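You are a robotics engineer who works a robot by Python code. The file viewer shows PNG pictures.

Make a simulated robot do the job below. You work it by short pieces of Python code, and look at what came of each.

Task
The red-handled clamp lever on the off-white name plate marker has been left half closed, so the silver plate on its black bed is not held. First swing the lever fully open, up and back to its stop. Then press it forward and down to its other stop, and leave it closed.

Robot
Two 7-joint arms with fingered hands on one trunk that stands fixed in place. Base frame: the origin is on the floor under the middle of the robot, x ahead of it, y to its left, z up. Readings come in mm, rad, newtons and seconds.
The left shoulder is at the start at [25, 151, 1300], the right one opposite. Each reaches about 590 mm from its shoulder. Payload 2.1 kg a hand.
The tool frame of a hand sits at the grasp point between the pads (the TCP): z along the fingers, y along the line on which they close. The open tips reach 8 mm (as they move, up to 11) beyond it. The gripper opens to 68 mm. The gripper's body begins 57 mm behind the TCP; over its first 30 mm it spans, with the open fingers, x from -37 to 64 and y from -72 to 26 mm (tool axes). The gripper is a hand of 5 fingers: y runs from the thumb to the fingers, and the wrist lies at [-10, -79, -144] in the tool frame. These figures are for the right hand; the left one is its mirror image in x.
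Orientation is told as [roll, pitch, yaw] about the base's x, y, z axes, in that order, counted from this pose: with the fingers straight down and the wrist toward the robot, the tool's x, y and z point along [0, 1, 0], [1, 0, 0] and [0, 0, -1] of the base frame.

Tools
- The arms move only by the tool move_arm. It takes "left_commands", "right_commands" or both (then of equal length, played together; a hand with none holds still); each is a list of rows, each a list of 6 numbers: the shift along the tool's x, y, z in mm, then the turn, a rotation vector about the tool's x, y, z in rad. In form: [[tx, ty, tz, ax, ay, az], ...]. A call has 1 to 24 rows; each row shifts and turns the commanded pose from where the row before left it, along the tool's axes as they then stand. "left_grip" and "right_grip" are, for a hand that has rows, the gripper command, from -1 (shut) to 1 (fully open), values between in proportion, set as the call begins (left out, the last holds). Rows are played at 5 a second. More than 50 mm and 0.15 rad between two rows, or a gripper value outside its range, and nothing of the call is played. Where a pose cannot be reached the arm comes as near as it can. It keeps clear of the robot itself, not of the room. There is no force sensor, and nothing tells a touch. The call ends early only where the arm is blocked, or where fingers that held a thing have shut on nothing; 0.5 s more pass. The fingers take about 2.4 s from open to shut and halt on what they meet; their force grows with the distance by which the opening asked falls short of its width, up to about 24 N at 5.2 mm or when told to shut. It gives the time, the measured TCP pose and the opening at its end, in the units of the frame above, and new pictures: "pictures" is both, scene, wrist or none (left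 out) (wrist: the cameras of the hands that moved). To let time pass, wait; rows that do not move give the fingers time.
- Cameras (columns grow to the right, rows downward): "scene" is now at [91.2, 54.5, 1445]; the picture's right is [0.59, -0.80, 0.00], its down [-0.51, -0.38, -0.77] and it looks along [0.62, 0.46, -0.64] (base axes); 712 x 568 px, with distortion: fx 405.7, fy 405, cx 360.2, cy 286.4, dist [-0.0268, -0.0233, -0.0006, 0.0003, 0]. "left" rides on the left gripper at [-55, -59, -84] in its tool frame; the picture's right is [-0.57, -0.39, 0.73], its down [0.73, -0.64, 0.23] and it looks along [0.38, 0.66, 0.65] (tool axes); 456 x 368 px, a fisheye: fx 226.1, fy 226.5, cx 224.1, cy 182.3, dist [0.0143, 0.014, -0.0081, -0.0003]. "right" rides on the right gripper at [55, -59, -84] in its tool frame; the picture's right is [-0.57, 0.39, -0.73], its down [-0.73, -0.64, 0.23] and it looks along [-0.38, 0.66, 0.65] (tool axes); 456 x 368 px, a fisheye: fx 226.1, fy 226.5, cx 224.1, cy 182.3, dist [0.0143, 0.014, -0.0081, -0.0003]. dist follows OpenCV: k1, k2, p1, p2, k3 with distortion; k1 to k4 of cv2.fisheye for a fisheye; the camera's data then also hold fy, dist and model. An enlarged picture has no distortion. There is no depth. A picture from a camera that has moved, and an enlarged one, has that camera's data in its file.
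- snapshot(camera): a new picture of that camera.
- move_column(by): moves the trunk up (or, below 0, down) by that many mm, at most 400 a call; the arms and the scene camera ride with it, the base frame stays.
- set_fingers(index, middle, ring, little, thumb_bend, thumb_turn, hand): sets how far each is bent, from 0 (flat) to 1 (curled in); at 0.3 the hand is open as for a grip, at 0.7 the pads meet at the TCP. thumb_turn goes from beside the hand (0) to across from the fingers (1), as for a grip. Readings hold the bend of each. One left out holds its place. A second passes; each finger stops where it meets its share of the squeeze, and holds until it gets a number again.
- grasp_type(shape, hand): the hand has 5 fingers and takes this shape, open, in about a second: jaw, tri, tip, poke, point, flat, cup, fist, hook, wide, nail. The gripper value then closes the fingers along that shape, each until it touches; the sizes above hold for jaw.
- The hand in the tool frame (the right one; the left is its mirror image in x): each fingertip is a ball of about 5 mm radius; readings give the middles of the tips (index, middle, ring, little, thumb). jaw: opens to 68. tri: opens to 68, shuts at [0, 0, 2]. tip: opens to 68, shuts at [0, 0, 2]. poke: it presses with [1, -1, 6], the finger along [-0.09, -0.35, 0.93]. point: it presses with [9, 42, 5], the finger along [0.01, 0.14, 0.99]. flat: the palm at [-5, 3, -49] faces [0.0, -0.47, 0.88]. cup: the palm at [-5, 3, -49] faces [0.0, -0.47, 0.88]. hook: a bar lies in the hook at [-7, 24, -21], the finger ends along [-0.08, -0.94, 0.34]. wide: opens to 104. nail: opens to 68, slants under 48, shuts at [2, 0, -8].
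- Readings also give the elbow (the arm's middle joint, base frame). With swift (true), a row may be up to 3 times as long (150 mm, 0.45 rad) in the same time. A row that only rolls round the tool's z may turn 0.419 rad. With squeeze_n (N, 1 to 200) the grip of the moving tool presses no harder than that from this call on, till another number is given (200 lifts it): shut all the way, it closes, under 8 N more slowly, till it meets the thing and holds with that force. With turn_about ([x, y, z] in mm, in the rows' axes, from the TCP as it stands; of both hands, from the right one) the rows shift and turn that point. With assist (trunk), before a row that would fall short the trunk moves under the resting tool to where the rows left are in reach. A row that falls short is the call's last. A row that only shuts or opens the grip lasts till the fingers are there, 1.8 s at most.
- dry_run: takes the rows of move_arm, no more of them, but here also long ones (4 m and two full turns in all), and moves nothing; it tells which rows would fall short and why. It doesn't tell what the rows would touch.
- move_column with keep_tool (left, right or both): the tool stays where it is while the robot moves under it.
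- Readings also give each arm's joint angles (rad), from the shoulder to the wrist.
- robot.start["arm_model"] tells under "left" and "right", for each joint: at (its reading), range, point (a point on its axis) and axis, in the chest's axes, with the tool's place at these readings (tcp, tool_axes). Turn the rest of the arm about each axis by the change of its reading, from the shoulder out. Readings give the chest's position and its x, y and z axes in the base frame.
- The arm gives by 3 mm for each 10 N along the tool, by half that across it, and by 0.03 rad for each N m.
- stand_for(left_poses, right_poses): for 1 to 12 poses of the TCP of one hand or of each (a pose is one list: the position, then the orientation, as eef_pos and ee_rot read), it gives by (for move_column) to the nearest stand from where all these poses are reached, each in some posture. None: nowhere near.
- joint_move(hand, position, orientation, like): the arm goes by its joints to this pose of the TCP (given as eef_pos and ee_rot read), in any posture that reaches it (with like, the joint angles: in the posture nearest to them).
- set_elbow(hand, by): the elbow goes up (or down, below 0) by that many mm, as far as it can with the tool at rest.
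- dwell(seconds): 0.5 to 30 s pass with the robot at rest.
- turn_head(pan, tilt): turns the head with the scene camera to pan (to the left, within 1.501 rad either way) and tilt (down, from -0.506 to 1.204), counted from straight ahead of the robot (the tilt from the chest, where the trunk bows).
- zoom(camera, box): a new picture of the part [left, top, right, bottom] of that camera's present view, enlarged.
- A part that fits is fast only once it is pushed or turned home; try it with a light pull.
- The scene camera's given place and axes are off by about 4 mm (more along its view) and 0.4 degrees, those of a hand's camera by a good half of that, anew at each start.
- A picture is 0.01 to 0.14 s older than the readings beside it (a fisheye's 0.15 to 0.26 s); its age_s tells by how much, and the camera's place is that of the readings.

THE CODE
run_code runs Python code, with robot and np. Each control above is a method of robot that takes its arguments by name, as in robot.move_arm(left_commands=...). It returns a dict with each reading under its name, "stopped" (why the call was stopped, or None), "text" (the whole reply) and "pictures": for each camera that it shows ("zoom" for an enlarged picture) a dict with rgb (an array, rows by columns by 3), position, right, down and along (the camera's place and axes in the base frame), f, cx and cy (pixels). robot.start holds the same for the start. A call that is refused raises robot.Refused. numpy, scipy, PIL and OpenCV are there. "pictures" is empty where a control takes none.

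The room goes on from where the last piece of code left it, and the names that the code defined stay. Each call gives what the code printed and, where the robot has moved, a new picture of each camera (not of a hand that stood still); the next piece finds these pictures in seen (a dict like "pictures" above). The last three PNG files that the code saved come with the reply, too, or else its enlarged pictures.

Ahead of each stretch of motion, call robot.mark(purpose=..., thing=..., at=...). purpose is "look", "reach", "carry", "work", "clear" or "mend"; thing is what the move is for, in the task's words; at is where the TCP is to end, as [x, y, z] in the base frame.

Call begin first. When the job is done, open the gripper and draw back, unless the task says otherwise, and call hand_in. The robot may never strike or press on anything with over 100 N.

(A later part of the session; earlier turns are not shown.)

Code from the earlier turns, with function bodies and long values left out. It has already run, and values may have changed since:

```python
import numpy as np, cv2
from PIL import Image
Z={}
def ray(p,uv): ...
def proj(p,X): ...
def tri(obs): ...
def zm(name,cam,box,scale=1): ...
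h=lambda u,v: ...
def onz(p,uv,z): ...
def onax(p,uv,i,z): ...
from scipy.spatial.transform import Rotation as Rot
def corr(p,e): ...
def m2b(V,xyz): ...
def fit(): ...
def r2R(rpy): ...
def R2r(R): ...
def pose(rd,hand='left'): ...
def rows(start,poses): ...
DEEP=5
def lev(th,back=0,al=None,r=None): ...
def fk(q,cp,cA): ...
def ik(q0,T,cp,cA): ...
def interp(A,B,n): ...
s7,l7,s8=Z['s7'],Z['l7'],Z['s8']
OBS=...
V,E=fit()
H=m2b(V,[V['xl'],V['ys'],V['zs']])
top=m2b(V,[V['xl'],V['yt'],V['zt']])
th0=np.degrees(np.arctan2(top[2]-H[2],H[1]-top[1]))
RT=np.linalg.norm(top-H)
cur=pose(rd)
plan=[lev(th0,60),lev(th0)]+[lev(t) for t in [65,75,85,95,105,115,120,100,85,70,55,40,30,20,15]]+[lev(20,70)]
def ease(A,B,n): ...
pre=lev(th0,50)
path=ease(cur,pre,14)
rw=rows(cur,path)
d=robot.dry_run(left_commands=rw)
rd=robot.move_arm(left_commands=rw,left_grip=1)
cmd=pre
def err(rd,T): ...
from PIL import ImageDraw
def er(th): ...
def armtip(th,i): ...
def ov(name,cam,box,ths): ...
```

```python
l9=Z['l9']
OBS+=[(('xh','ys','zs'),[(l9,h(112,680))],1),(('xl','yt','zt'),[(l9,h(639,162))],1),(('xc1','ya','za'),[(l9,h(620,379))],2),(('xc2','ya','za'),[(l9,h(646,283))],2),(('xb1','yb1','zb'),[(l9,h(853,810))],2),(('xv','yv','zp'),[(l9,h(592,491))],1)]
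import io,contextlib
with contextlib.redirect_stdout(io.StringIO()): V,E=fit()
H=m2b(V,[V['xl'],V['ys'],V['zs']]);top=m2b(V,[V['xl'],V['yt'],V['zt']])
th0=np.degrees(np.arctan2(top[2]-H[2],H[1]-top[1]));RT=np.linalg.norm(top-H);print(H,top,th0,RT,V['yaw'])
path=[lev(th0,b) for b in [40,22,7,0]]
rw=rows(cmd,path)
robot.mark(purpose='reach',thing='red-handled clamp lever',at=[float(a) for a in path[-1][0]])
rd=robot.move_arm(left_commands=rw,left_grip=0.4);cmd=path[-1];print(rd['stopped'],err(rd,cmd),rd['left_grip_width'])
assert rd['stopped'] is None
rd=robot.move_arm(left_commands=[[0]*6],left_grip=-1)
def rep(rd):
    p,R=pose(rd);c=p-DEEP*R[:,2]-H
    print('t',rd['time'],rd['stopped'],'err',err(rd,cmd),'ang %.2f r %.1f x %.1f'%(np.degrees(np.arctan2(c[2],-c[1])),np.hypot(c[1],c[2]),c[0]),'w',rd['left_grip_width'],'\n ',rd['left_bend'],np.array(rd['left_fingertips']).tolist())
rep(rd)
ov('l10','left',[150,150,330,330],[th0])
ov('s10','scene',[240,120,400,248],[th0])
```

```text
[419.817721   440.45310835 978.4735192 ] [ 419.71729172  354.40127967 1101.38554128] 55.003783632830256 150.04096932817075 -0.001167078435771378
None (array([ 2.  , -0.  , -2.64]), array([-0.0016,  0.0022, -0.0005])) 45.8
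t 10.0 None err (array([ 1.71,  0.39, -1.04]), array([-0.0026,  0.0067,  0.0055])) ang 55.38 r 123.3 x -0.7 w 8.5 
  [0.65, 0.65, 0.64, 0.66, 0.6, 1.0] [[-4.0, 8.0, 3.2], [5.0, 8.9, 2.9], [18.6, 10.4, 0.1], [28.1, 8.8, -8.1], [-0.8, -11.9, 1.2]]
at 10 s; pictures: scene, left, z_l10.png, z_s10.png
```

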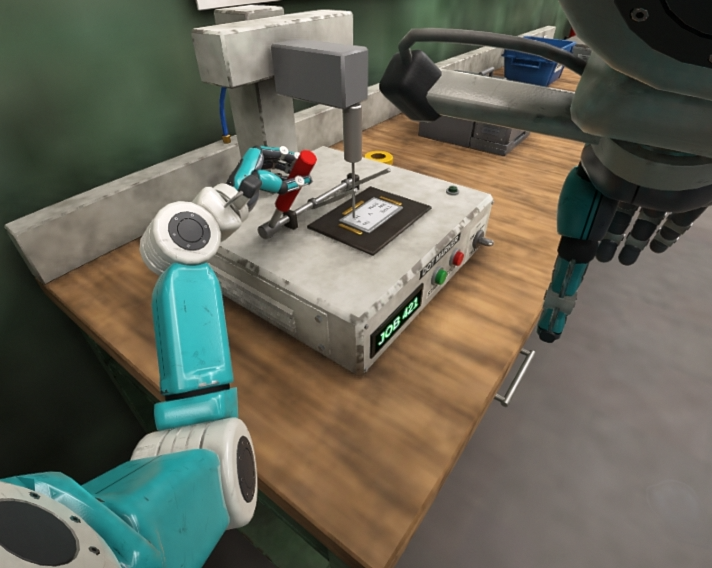

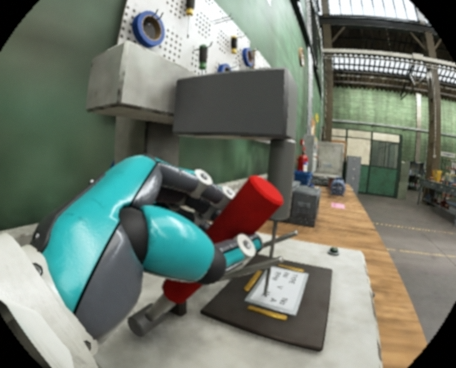

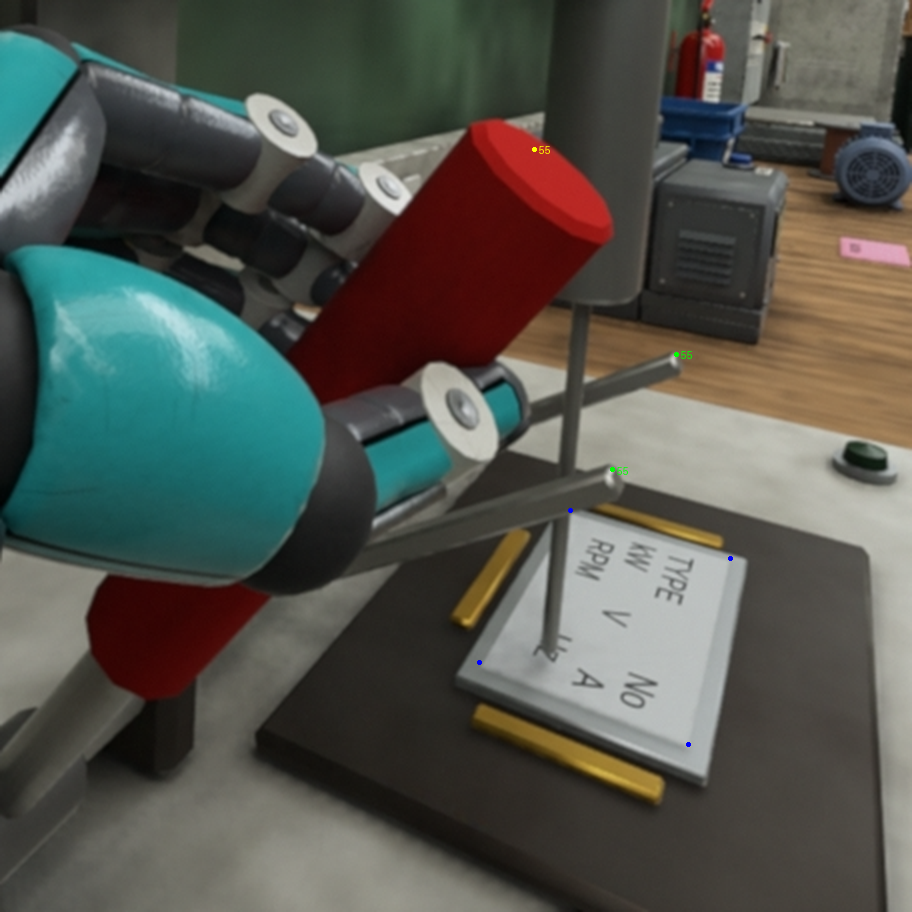

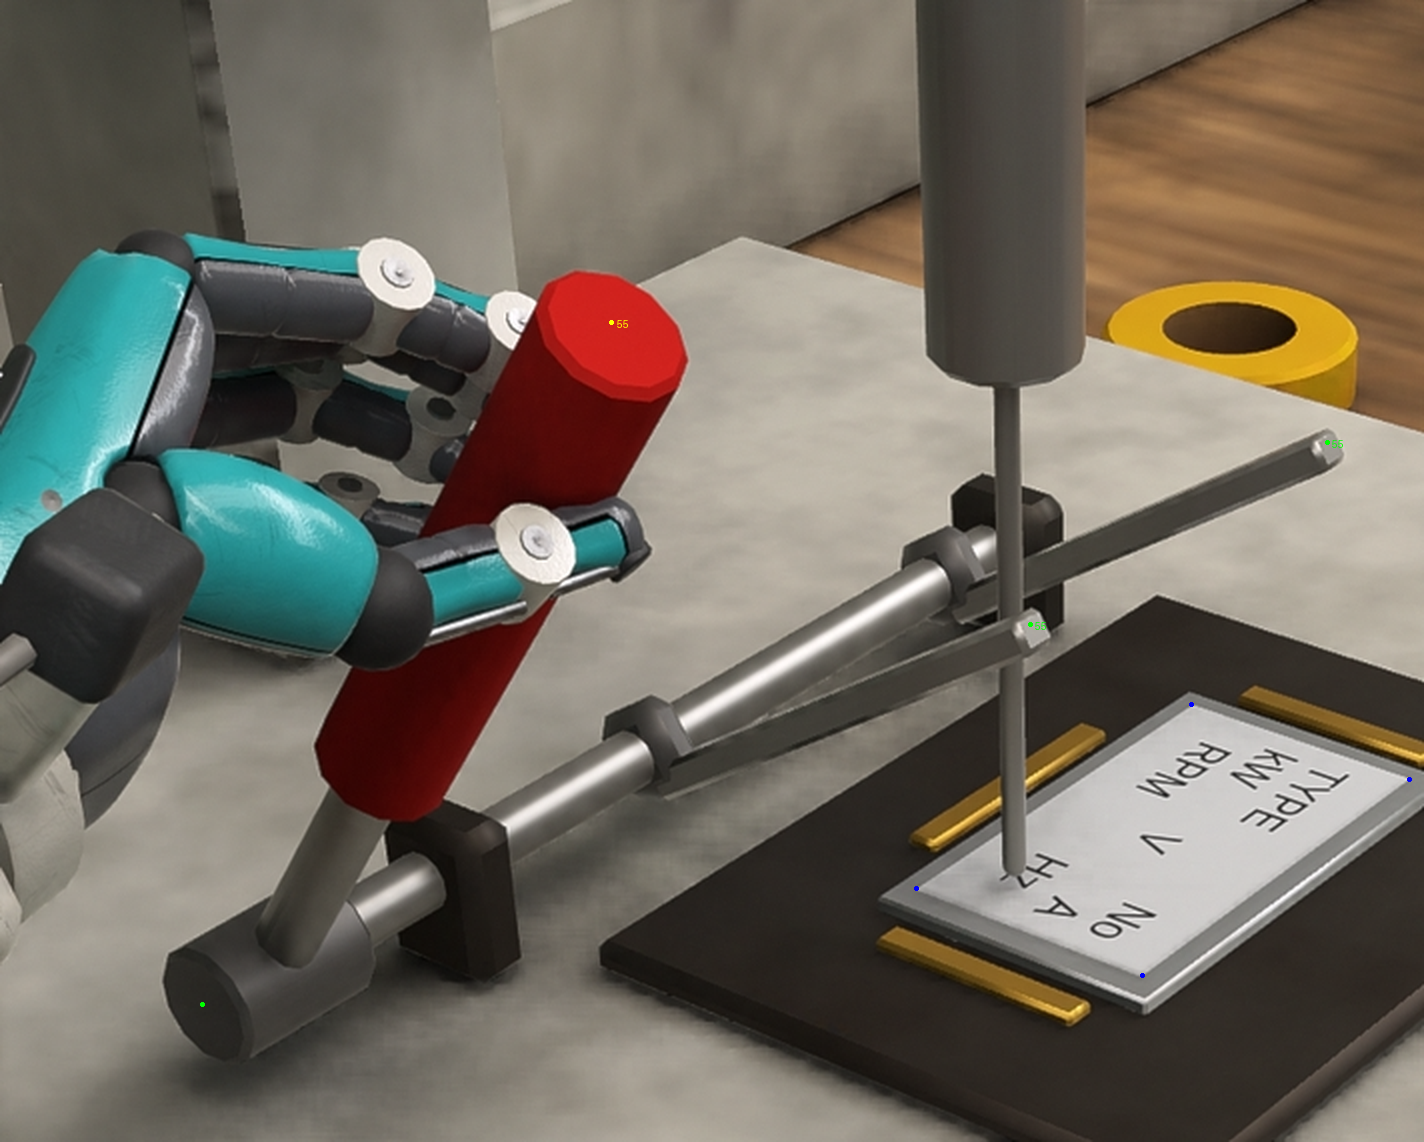

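```python
def angle(p=None,lo=10,hi=130):
    if p is None: p=robot.zoom(camera='scene',box=[200,90,400,270])['pictures']['zoom']
    q=corr(p,E['scene']);a=p['rgb'].astype(float)
    m=(a[...,0]>45)&(a[...,0]>2.6*a[...,1])&(a[...,0]>2.6*a[...,2])
    ph=np.linspace(0,2*np.pi,24,endpoint=False)
    def sc_(t):
        e=er(t);et=er(t+90);ring=9.0*(np.outer(np.cos(ph),et)+np.outer(np.sin(ph),[1,0,0]))
        uv=proj(q,np.r_[H+RT*e+ring,H+100*e+ring])
        M=np.zeros(m.shape,np.uint8);cv2.fillConvexPoly(M,cv2.convexHull((uv*16).astype(np.int32)),1,shift=4)
        return (M.astype(bool)&m).sum()
    ts=np.arange(lo,hi,1.);t=ts[np.argmax([sc_(t) for t in ts])]
    ts=np.arange(t-1.5,t+1.5,.05);v=np.array([sc_(t) for t in ts])
    return round(float(ts[v>=v.max()*.99].mean()),2)
print(angle(Z['s7']),angle(Z['s10']),angle())
def swing(ths,**k):
    global cmd,rd,thc
    path=[lev(t) for t in ths]
    rd=robot.move_arm(left_commands=rows(cmd,path),**k);cmd=path[-1];thc=ths[-1]
    a=angle();print('cmd',thc,'lever',a);rep(rd);return a
robot.mark(purpose='work',thing='red-handled clamp lever',at=[float(a) for a in lev(92)[0]])
a=swing([57,61,65,69,73,77,80])
ov('s11','scene',[220,100,400,244],[a])
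```

```text
54.97 54.7 54.74
cmd 80 lever 81.55
t 11.8 None err (array([2.1 , 3.15, 4.63]), array([0.0084, 0.0019, 0.0028])) ang 80.30 r 122.9 x 5.6 w 8.0 
  [0.7, 0.71, 0.68, 0.64, 0.63, 1.0] [[-5.0, 5.3, 1.7], [5.1, 4.9, 1.1], [17.2, 8.4, 0.1], [27.5, 11.1, -7.4], [-1.8, -5.4, 0.8]]
at 12 s; pictures: scene, left, z_s11.png
```

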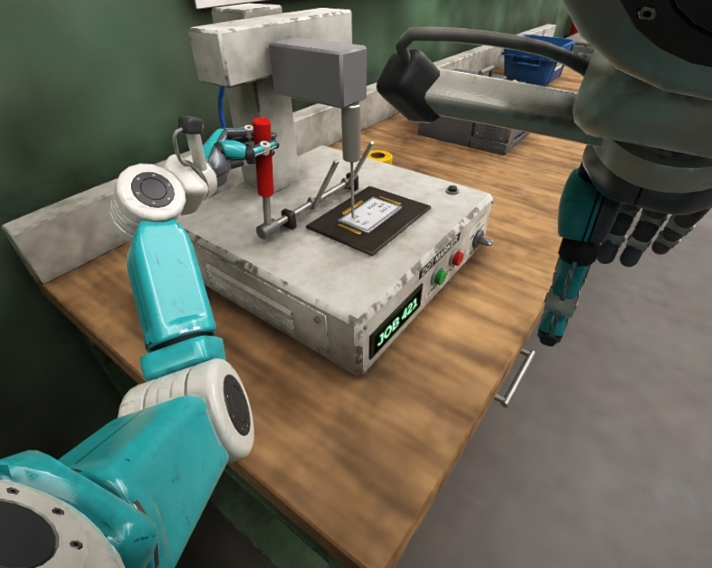

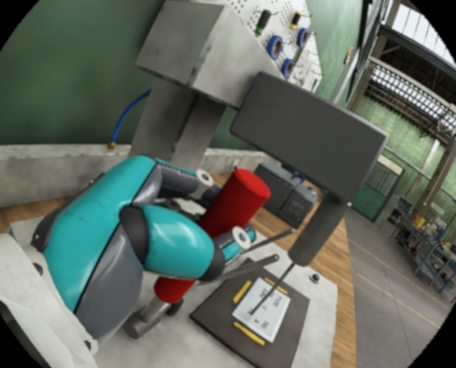

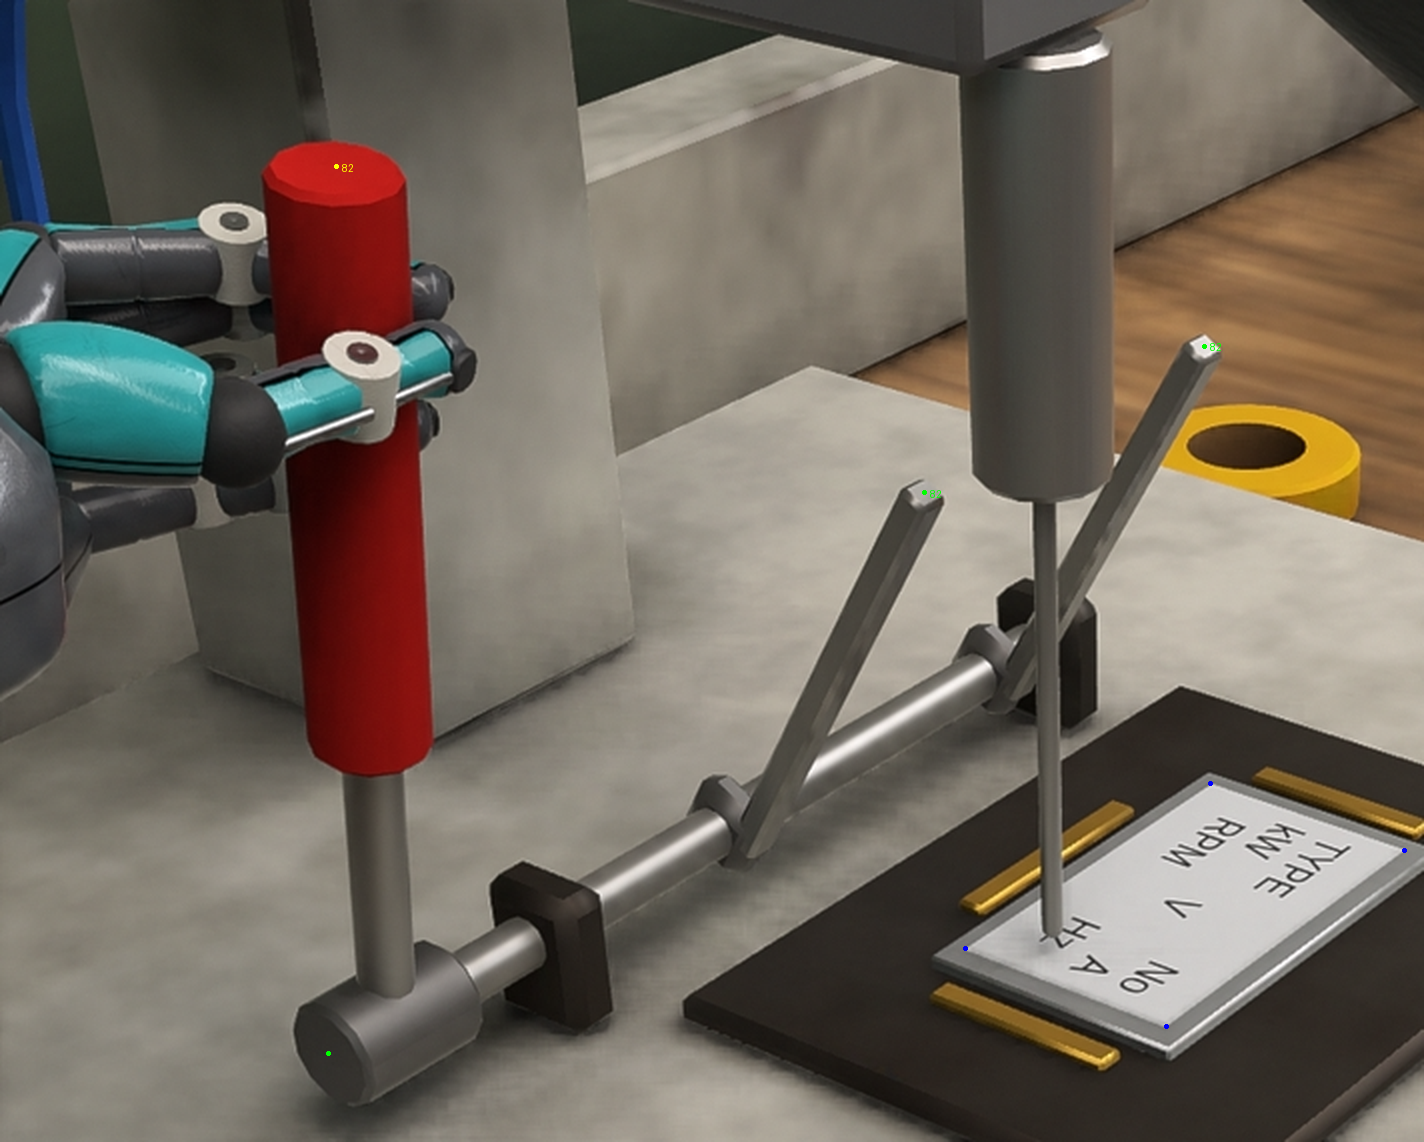

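```python
prev=a
while thc<118:
    a=swing([thc+2.5,thc+5])
    if rd['stopped'] or a-prev<3.5: break
    prev=a
ov('s12','scene',[190,90,400,258],[a])
```

```text
cmd 85 lever 86.92
t 12.7 None err (array([1.09, 3.06, 3.43]), array([0.0072, 0.0011, 0.0073])) ang 85.52 r 123.9 x 4.5 w 7.7 
  [0.7, 0.7, 0.67, 0.64, 0.63, 1.0] [[-4.4, 6.0, 2.4], [5.1, 4.9, 1.1], [17.2, 8.4, 0.1], [27.5, 11.1, -7.4], [-2.3, -7.3, -0.3]]
cmd 90 lever 89.62
t 13.6 None err (array([1.57, 0.64, 6.53]), array([0.0101, 0.0018, 0.006 ])) ang 88.86 r 123.5 x 6.1 w 7.5 
  [0.7, 0.71, 0.68, 0.65, 0.63, 1.0] [[-5.1, 5.9, 2.3], [5.1, 4.9, 1.1], [17.2, 8.4, 0.1], [26.1, 11.7, -8.3], [-0.8, -7.1, -0.2]]
at 14 s; pictures: scene, left, z_s12.png
```

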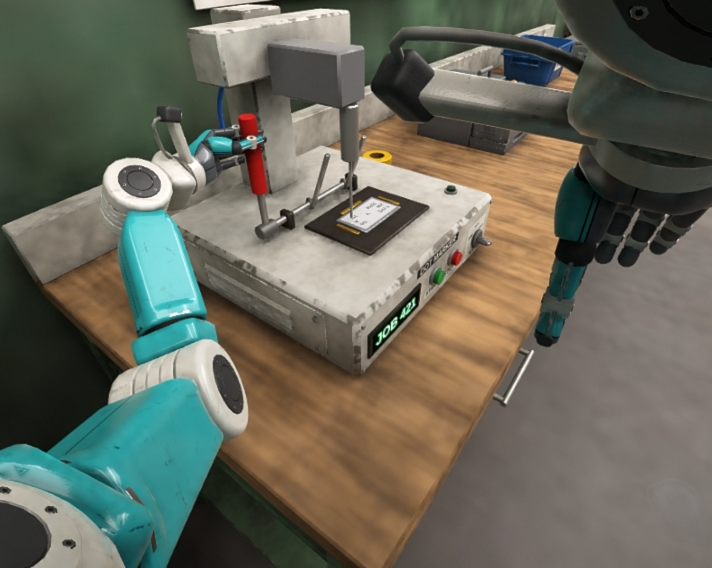

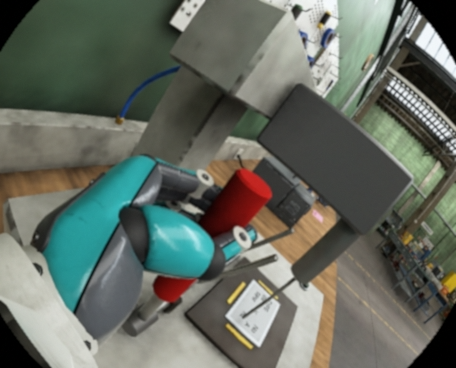

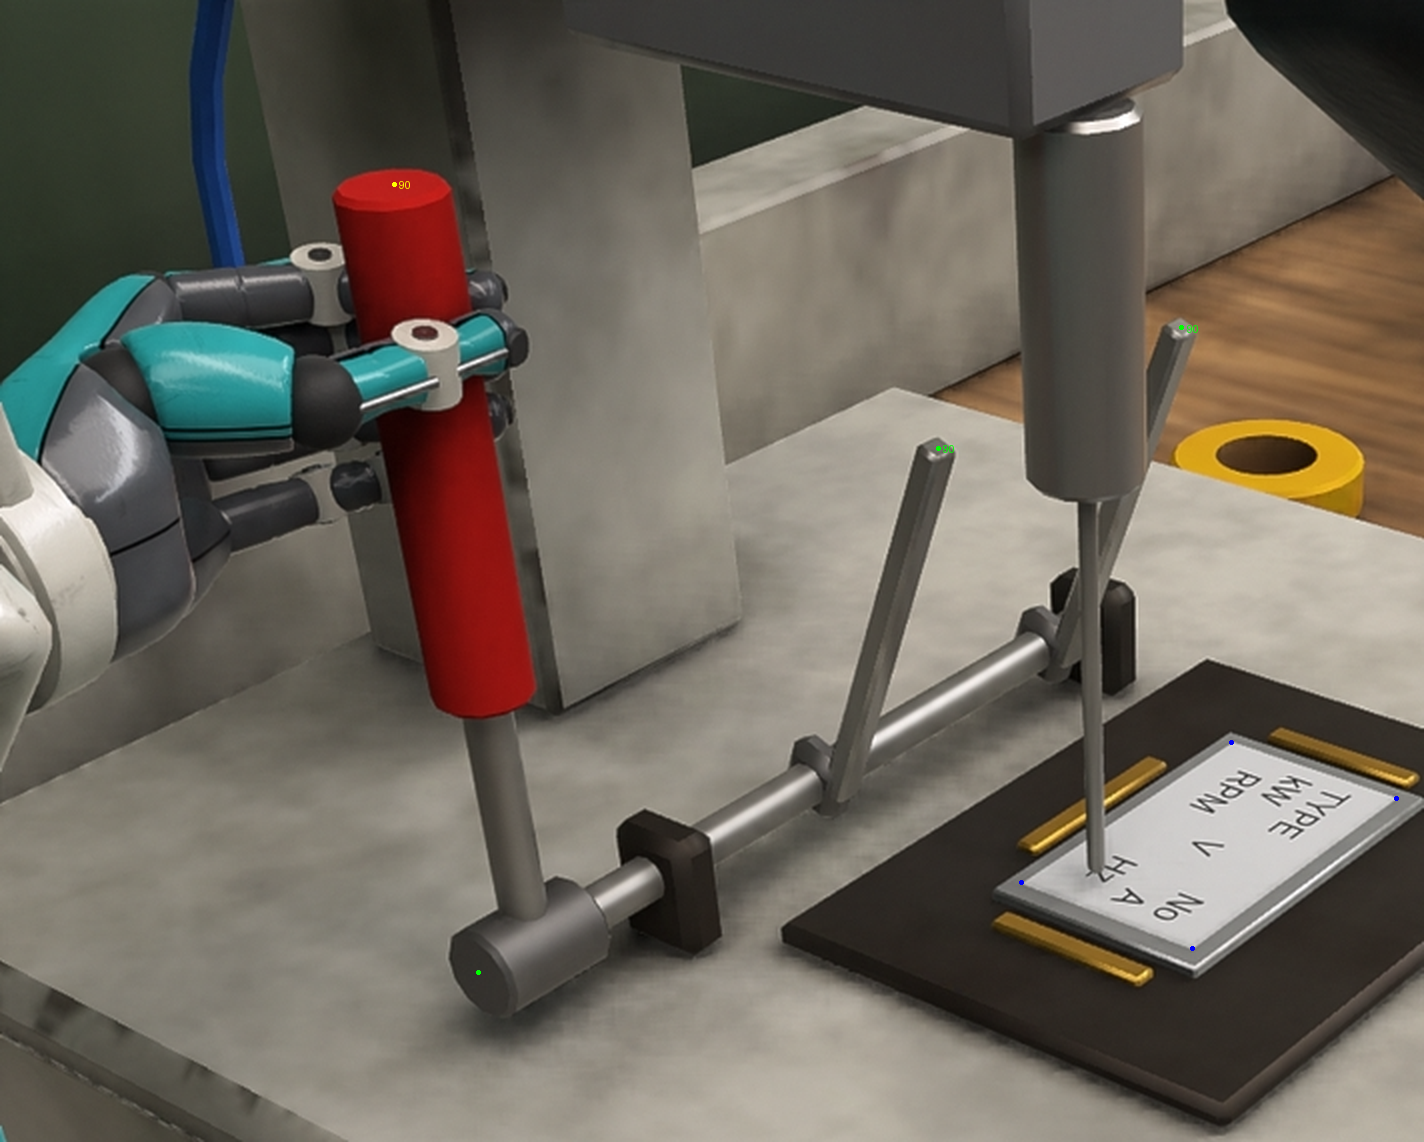

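```python
a=swing([91.5,93]);print(rd['text'])
```

```text
cmd 93 lever 89.55
t 14.5 None err (array([ 1.99, -5.3 ,  8.9 ]), array([0.0066, 0.0047, 0.0051])) ang 88.90 r 123.3 x 5.4 w 7.2 
  [0.71, 0.71, 0.69, 0.65, 0.62, 1.0] [[-3.8, 3.8, 0.7], [5.6, 4.4, 1.2], [16.6, 6.6, -1.6], [27.1, 10.6, -8.5], [-0.4, -8.8, 0.2]]
time: 14.5
left_eef_pos: [429.6, 435.7, 1101.9]
left_ee_rot: [-1.591, 0.041, 1.075]
left_grip_width: 7.2
left_shape: jaw
left_bend: [0.71, 0.71, 0.69, 0.65, 0.62, 1.0]
left_fingertips: [[-3.8, 3.8, 0.7], [5.6, 4.4, 1.2], [16.6, 6.6, -1.6], [27.1, 10.6, -8.5], [-0.4, -8.8, 0.2]]
left_joint angles: [0.813, 0.52, 0.866, 1.316, 0.895, -1.073, 0.698]
left_elbow: [166.0, 273.7, 1006.0]
right_eef_pos: [295.7, 56.3, 1149.9]
right_ee_rot: [0.001, 0.003, -0.003]
right_grip_width: 67.7
right_shape: jaw
right_bend: [0.3, 0.3, 0.3, 0.3, 0.3, 0.97]
right_fingertips: [[3.9, 38.6, 1.8], [-6.6, 39.4, 3.2], [-18.0, 39.5, 0.5], [-28.2, 37.1, -11.7], [-0.3, -39.2, 1.5]]
right_joint angles: [2.204, 0.096, -1.344, 1.733, -1.627, 1.803, -1.522]
right_elbow: [216.9, -148.4, 1250.0]
left joints allow a turn about the tool's z of: [0.873, -1.222]
trunk travel left (down, up): [-369.0, 534.0]
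chest position: [26.7, -4.3, 1130.6]
chest axes: [[0.9965, -0.0002, -0.0835], [0.0005, 1.0, 0.0032], [0.0835, -0.0032, 0.9965]]
head pan, tilt: [0.637, 0.689]
at 14 s; pictures: scene, 048_zoom.png
```

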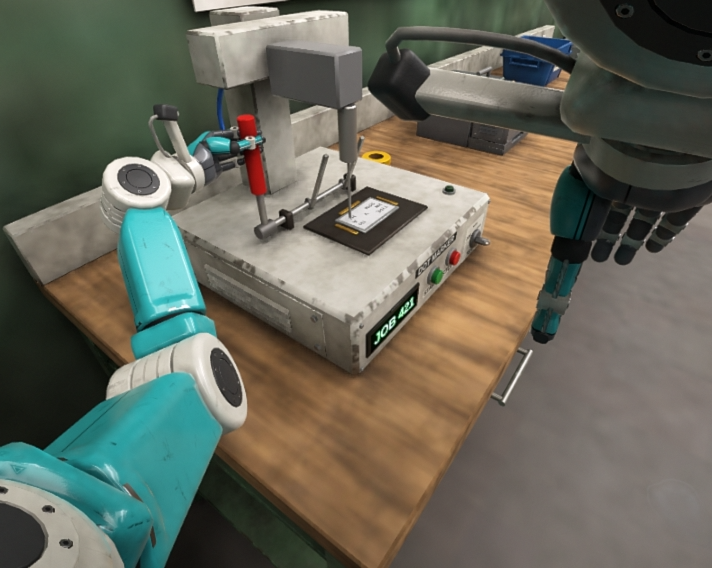

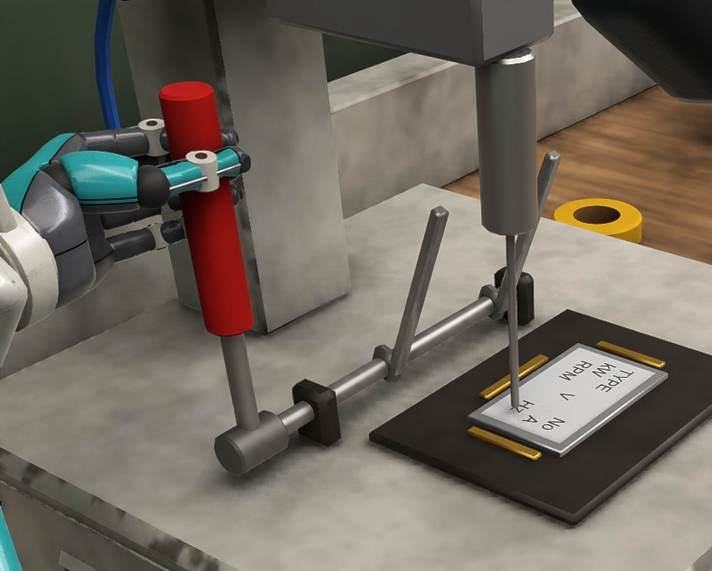

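```python
_lev=lev
def lev(th,back=0):
    p,R=_lev(th,back);return p+[3,0,0],R
ths=[89,84,78,72,66,60,54,48,42,37,32,28,25]
d=robot.dry_run(left_commands=rows(cmd,[lev(t) for t in ths+[20,15]]));print(d['text'])
assert 'every row is in reach' in d['text']
robot.mark(purpose='work',thing='red-handled clamp lever',at=[float(a) for a in lev(20)[0]])
a=swing(ths);print(rd['left_elbow'])
ov('s13','scene',[230,130,430,290],[a])
```

```text
every row is in reach
left fingertips at the last pose, as now bent (base frame): [[430.0, 317.0, 1012.0], [430.0, 326.0, 1009.0], [429.0, 338.0, 1010.0], [425.0, 349.0, 1014.0], [423.0, 317.0, 1000.0]]
cmd 25 lever 27.33
t 17.6 None err (array([ 0.23, -0.05,  3.84]), array([ 0.0021, -0.0025, -0.0059])) ang 24.16 r 124.8 x 6.4 w 7.4 
  [0.71, 0.71, 0.7, 0.62, 0.64, 1.0] [[-2.9, 5.5, 1.0], [6.4, 2.6, 0.1], [16.6, 5.8, -0.5], [26.7, 13.6, -8.2], [-0.8, -3.6, -1.3]]
[107.8, 228.8, 936.0]
at 18 s; pictures: scene, right, left, z_s13.png
```

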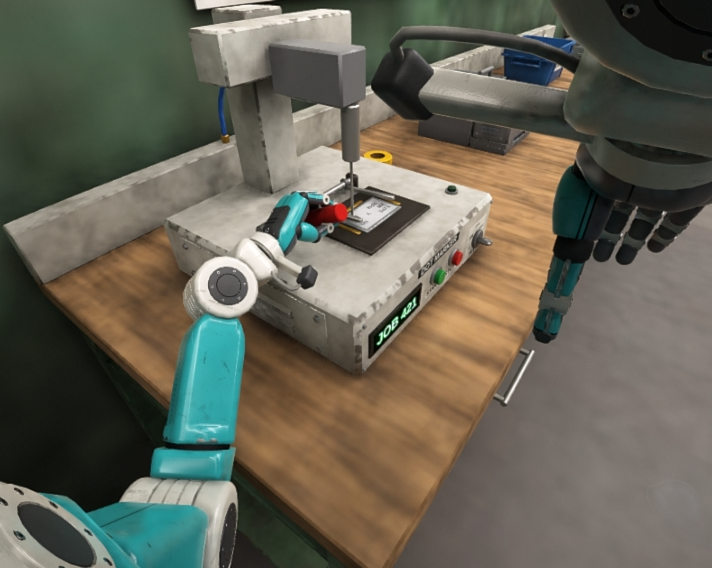

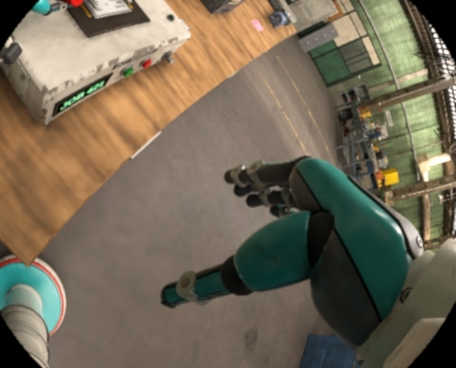

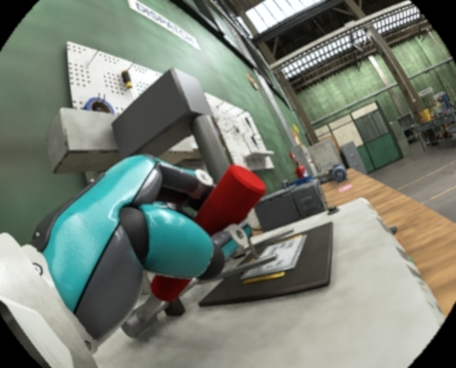

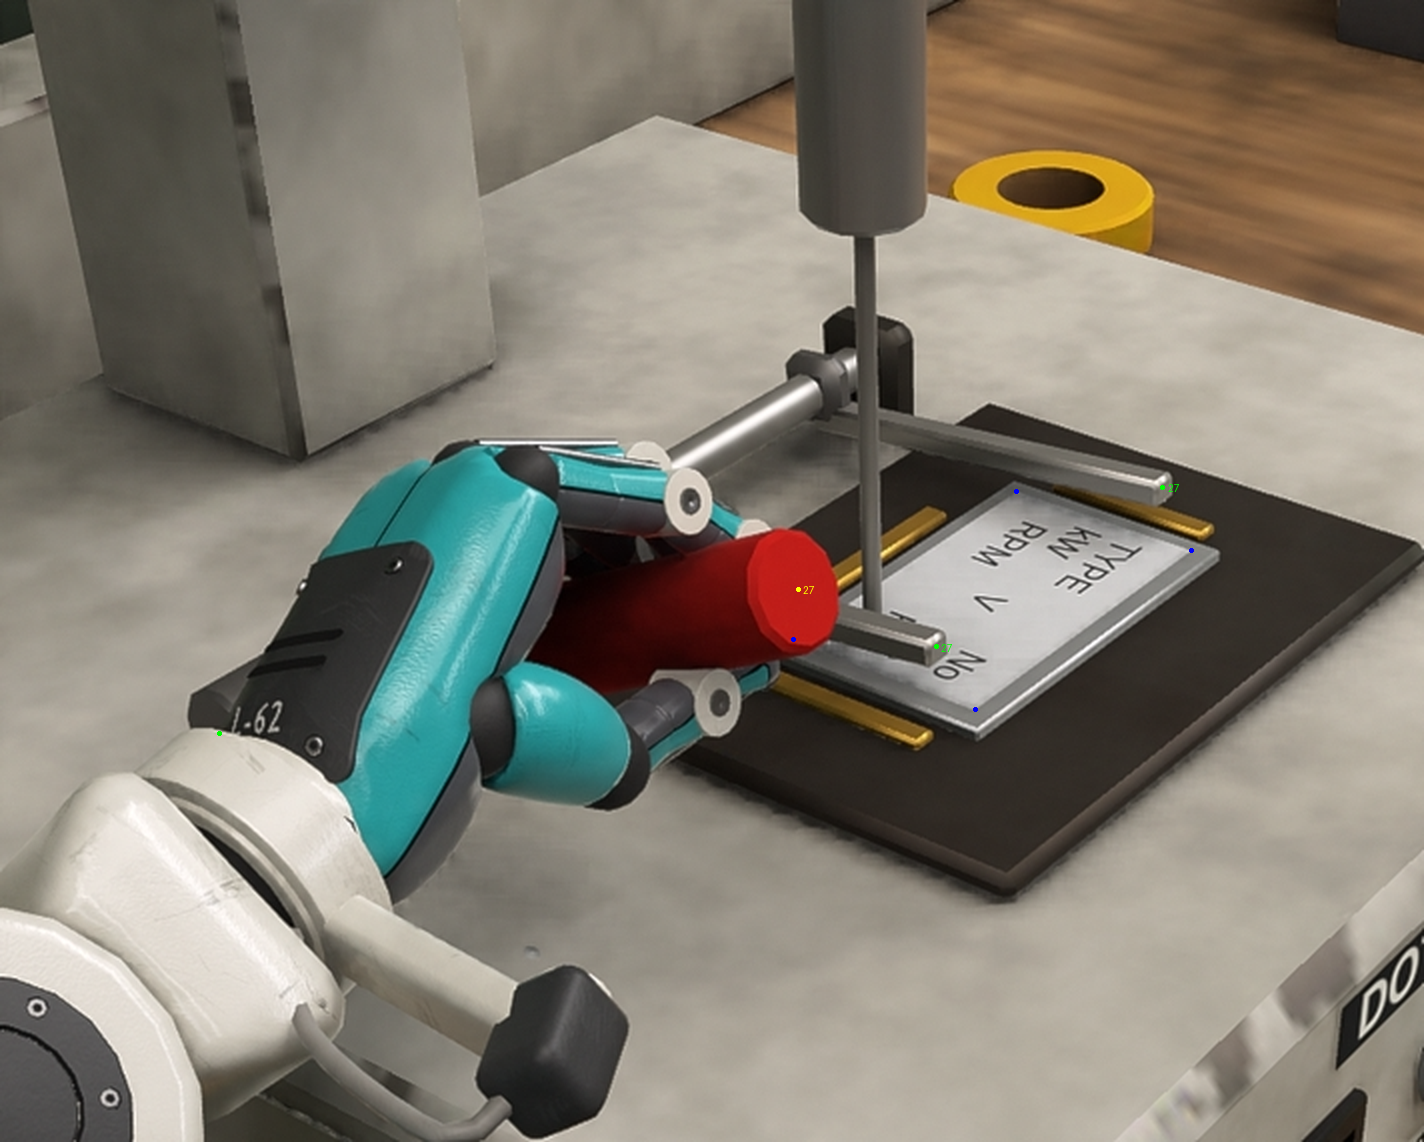

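```python
a=swing([22.5,20,18.5,17.5])
ov('s14','scene',[280,165,420,277],[a])
ov('l14','left',[200,190,330,320],[a])
```

```text
cmd 17.5 lever 21.75
t 18.9 None err (array([1.64, 2.01, 1.61]), array([ 0.0015, -0.0055,  0.002 ])) ang 17.98 r 123.3 x 5.4 w 7.6 
  [0.66, 0.71, 0.67, 0.61, 0.67, 1.0] [[-3.4, 8.9, 1.4], [6.1, 3.1, 0.7], [18.1, 6.5, -0.3], [27.9, 13.7, -7.8], [-2.3, -0.8, -0.6]]
at 19 s; pictures: scene, left, z_s14.png, z_l14.png
```

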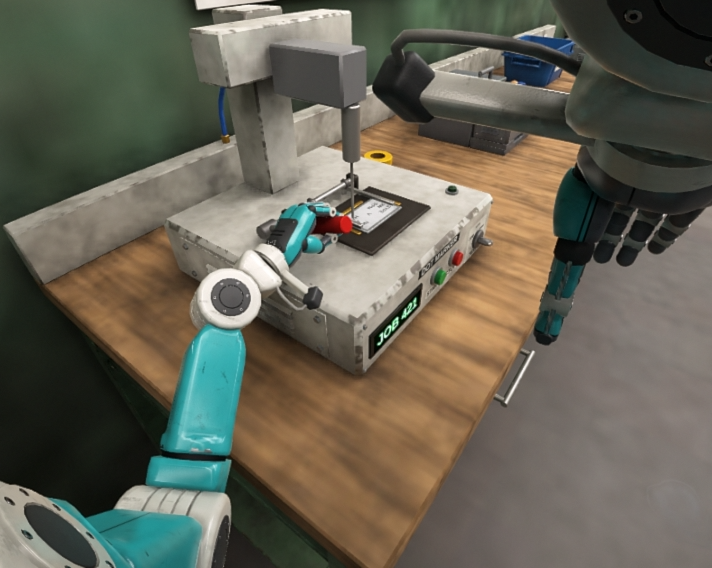

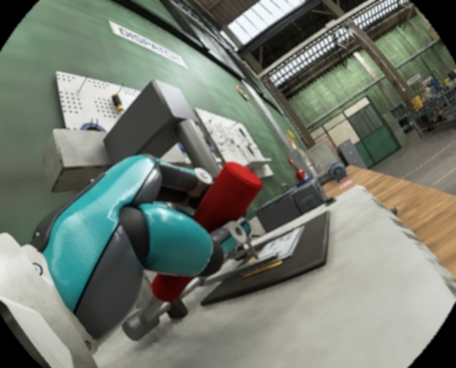

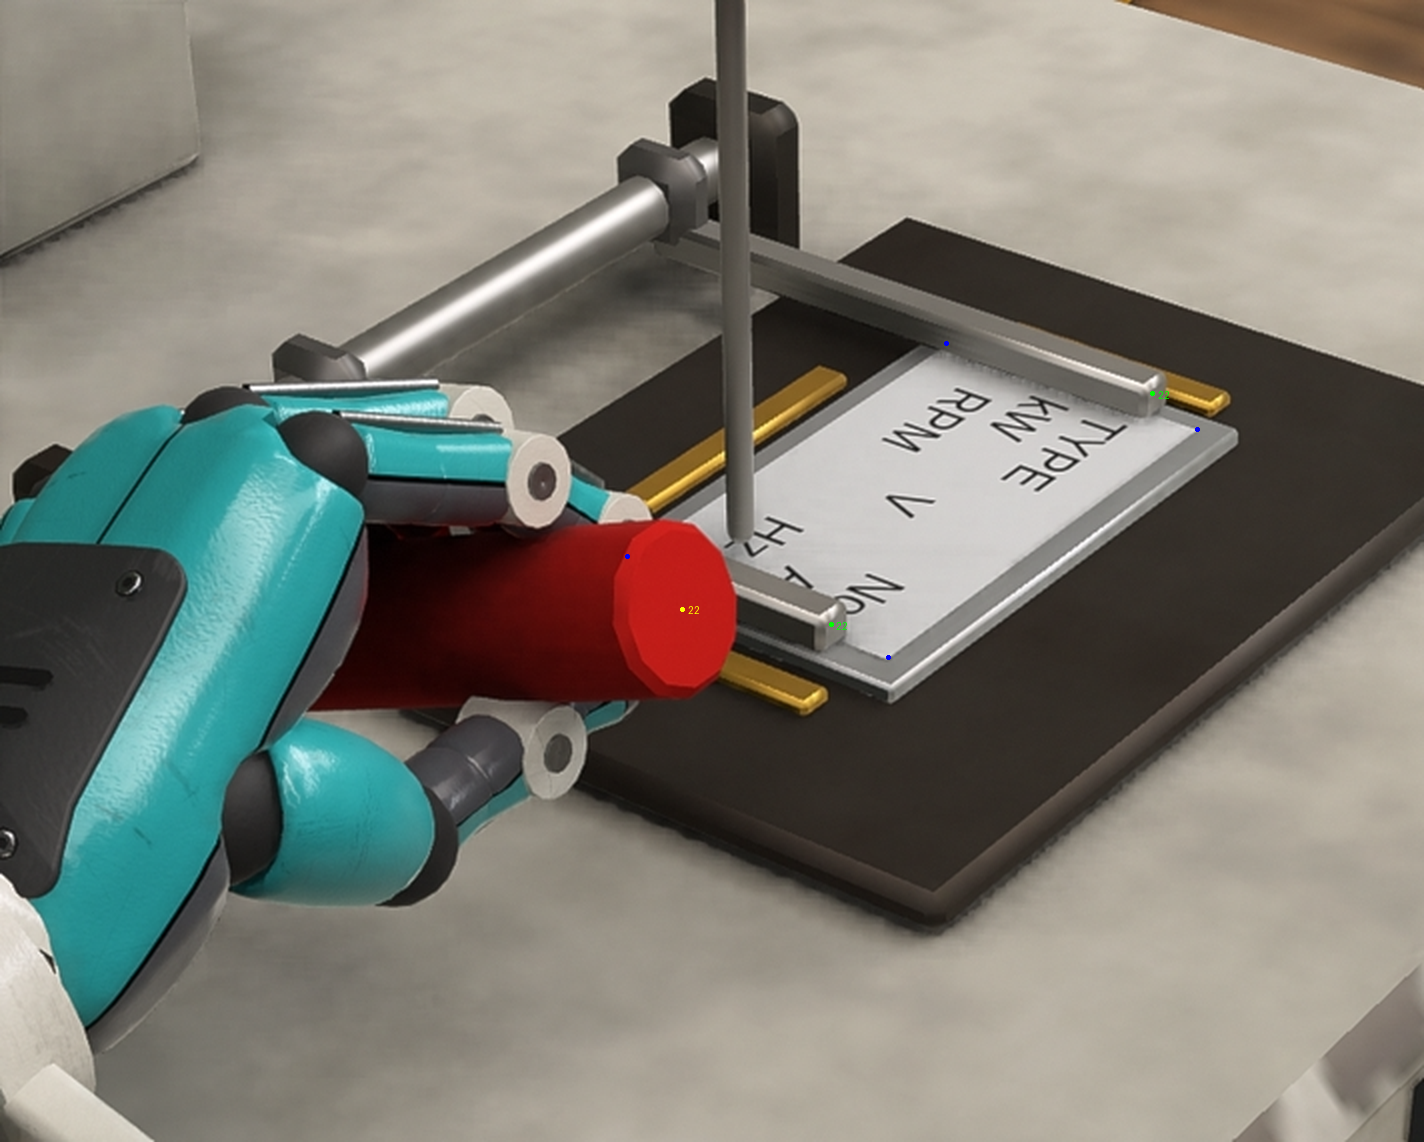

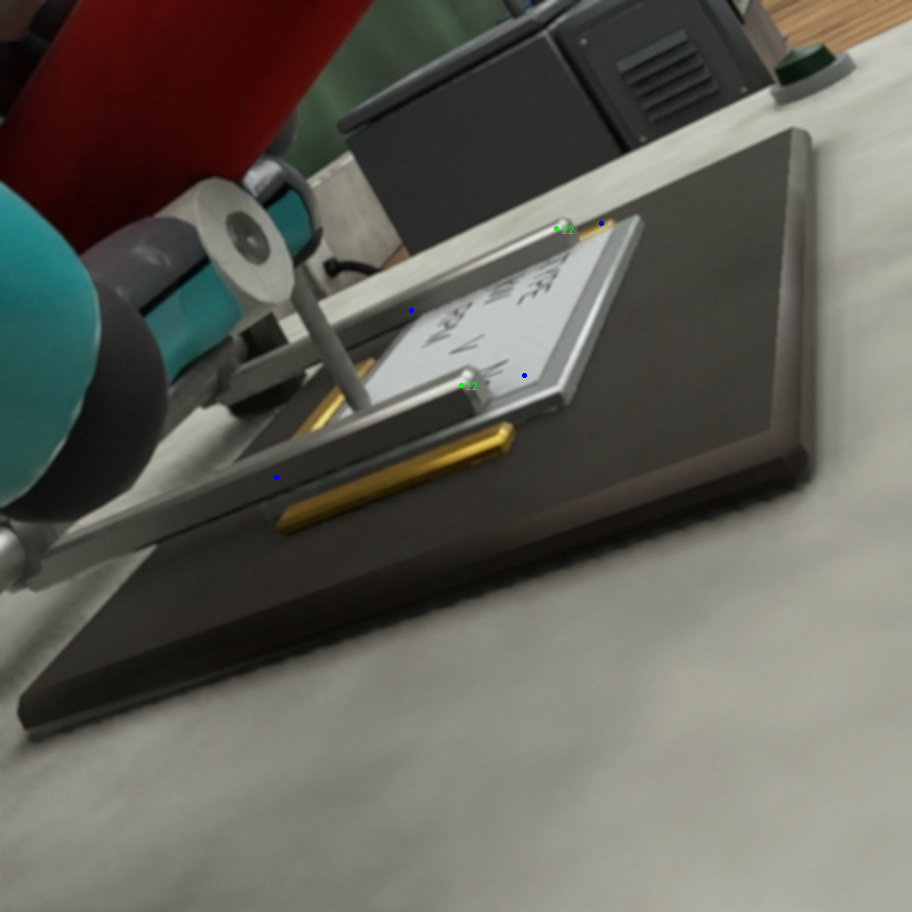

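```python
a=swing([16,14.5])
ov('s15','scene',[280,165,420,277],[a])
ov('l15','left',[200,190,330,320],[a])
```

```text
cmd 14.5 lever 21.68
t 19.7 None err (array([1.54, 5.44, 0.36]), array([0.0003, 0.    , 0.0022])) ang 16.65 r 123.5 x 5.9 w 8.0 
  [0.62, 0.71, 0.66, 0.59, 0.68, 1.0] [[-4.1, 12.4, 2.7], [5.9, 5.2, 1.3], [18.6, 8.3, -0.7], [27.3, 16.3, -7.8], [-2.9, 2.2, -3.3]]
at 20 s; pictures: scene, left, z_s15.png, z_l15.png
```

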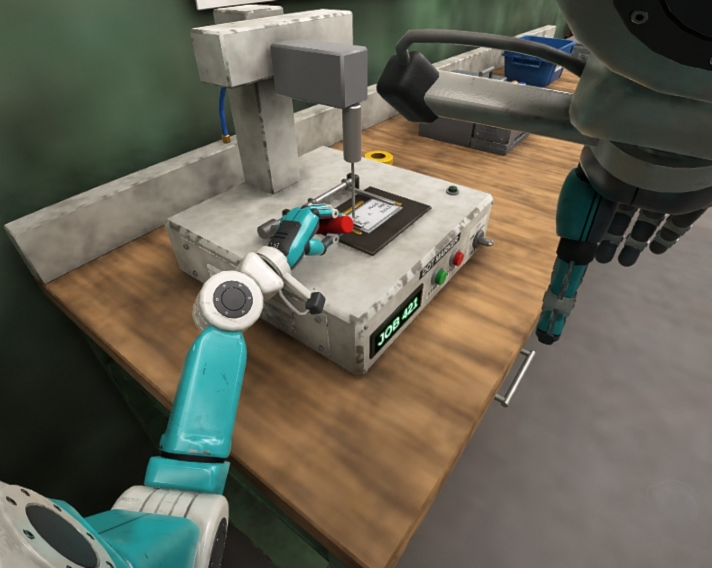

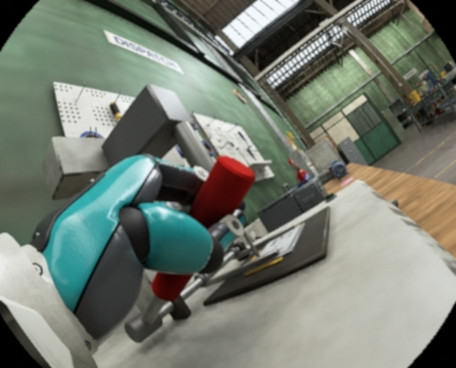

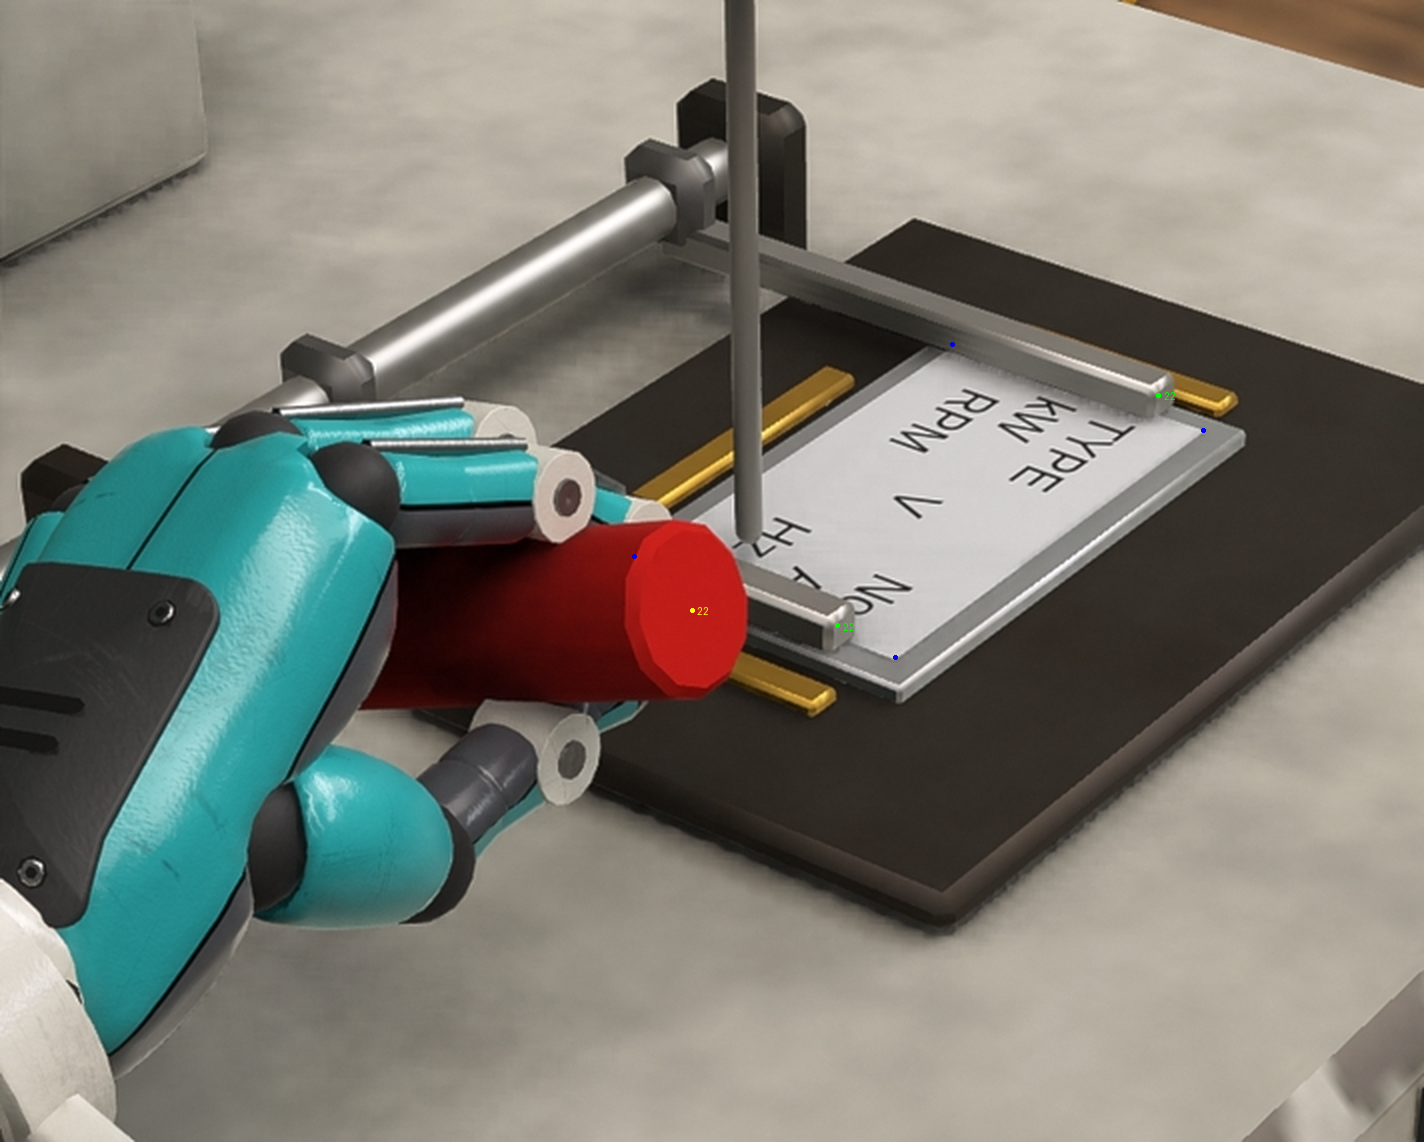

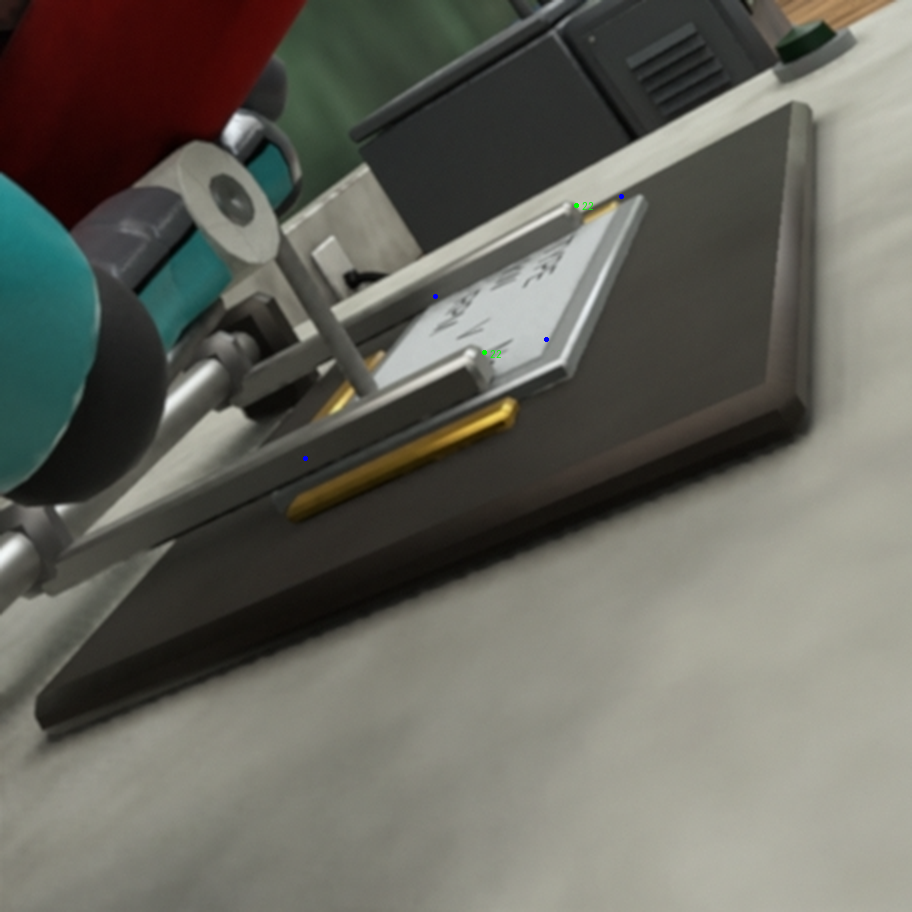

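```python
p1=[lev(t) for t in [14.8,15.5,16.5,17.5,18.5,19.5,20.3]]
p2=[lev(20.8,b) for b in [8,25,48,72,95,110]]
d=robot.dry_run(left_commands=rows(cmd,p1+p2));print(d['text'])
assert 'every row is in reach' in d['text']
robot.mark(purpose='clear',thing='red-handled clamp lever',at=[float(a) for a in p2[-1][0]])
rd=robot.move_arm(left_commands=rows(cmd,p1),left_grip=1);cmd=p1[-1];rep(rd)
assert rd['stopped'] is None and rd['left_grip_width']>40
rd=robot.move_arm(left_commands=rows(cmd,p2));cmd=p2[-1];rep(rd)
a=angle();print('lever',a)
ov('s16','scene',[245,150,435,302],[a])
```

```text
every row is in reach
left fingertips at the last pose, as now bent (base frame): [[338.0, 341.0, 1078.0], [333.0, 349.0, 1069.0], [333.0, 361.0, 1068.0], [330.0, 374.0, 1075.0], [328.0, 340.0, 1072.0]]
t 21.5 None err (array([ 1.06, -1.16, -1.57]), array([-0.0012, -0.0053, -0.0011])) ang 20.16 r 123.9 x 1.1 w 64.1 
  [0.3, 0.3, 0.3, 0.3, 0.31, 0.97] [[-3.7, 38.0, 1.8], [7.2, 39.3, 2.0], [17.8, 38.8, -0.5], [28.6, 38.1, -12.8], [0.5, -38.9, 1.2]]
t 23.1 None err (array([ 1.44, -0.13,  0.06]), array([-0.0024, -0.001 ,  0.0083])) ang 43.42 r 133.9 x -94.1 w 64.1 
  [0.31, 0.3, 0.3, 0.3, 0.31, 0.97] [[-3.7, 38.0, 1.8], [7.2, 39.3, 2.0], [17.8, 38.8, -0.5], [28.6, 38.1, -12.8], [0.5, -38.9, 1.2]]
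lever 21.85
at 23 s; pictures: scene, left, z_s16.png
```

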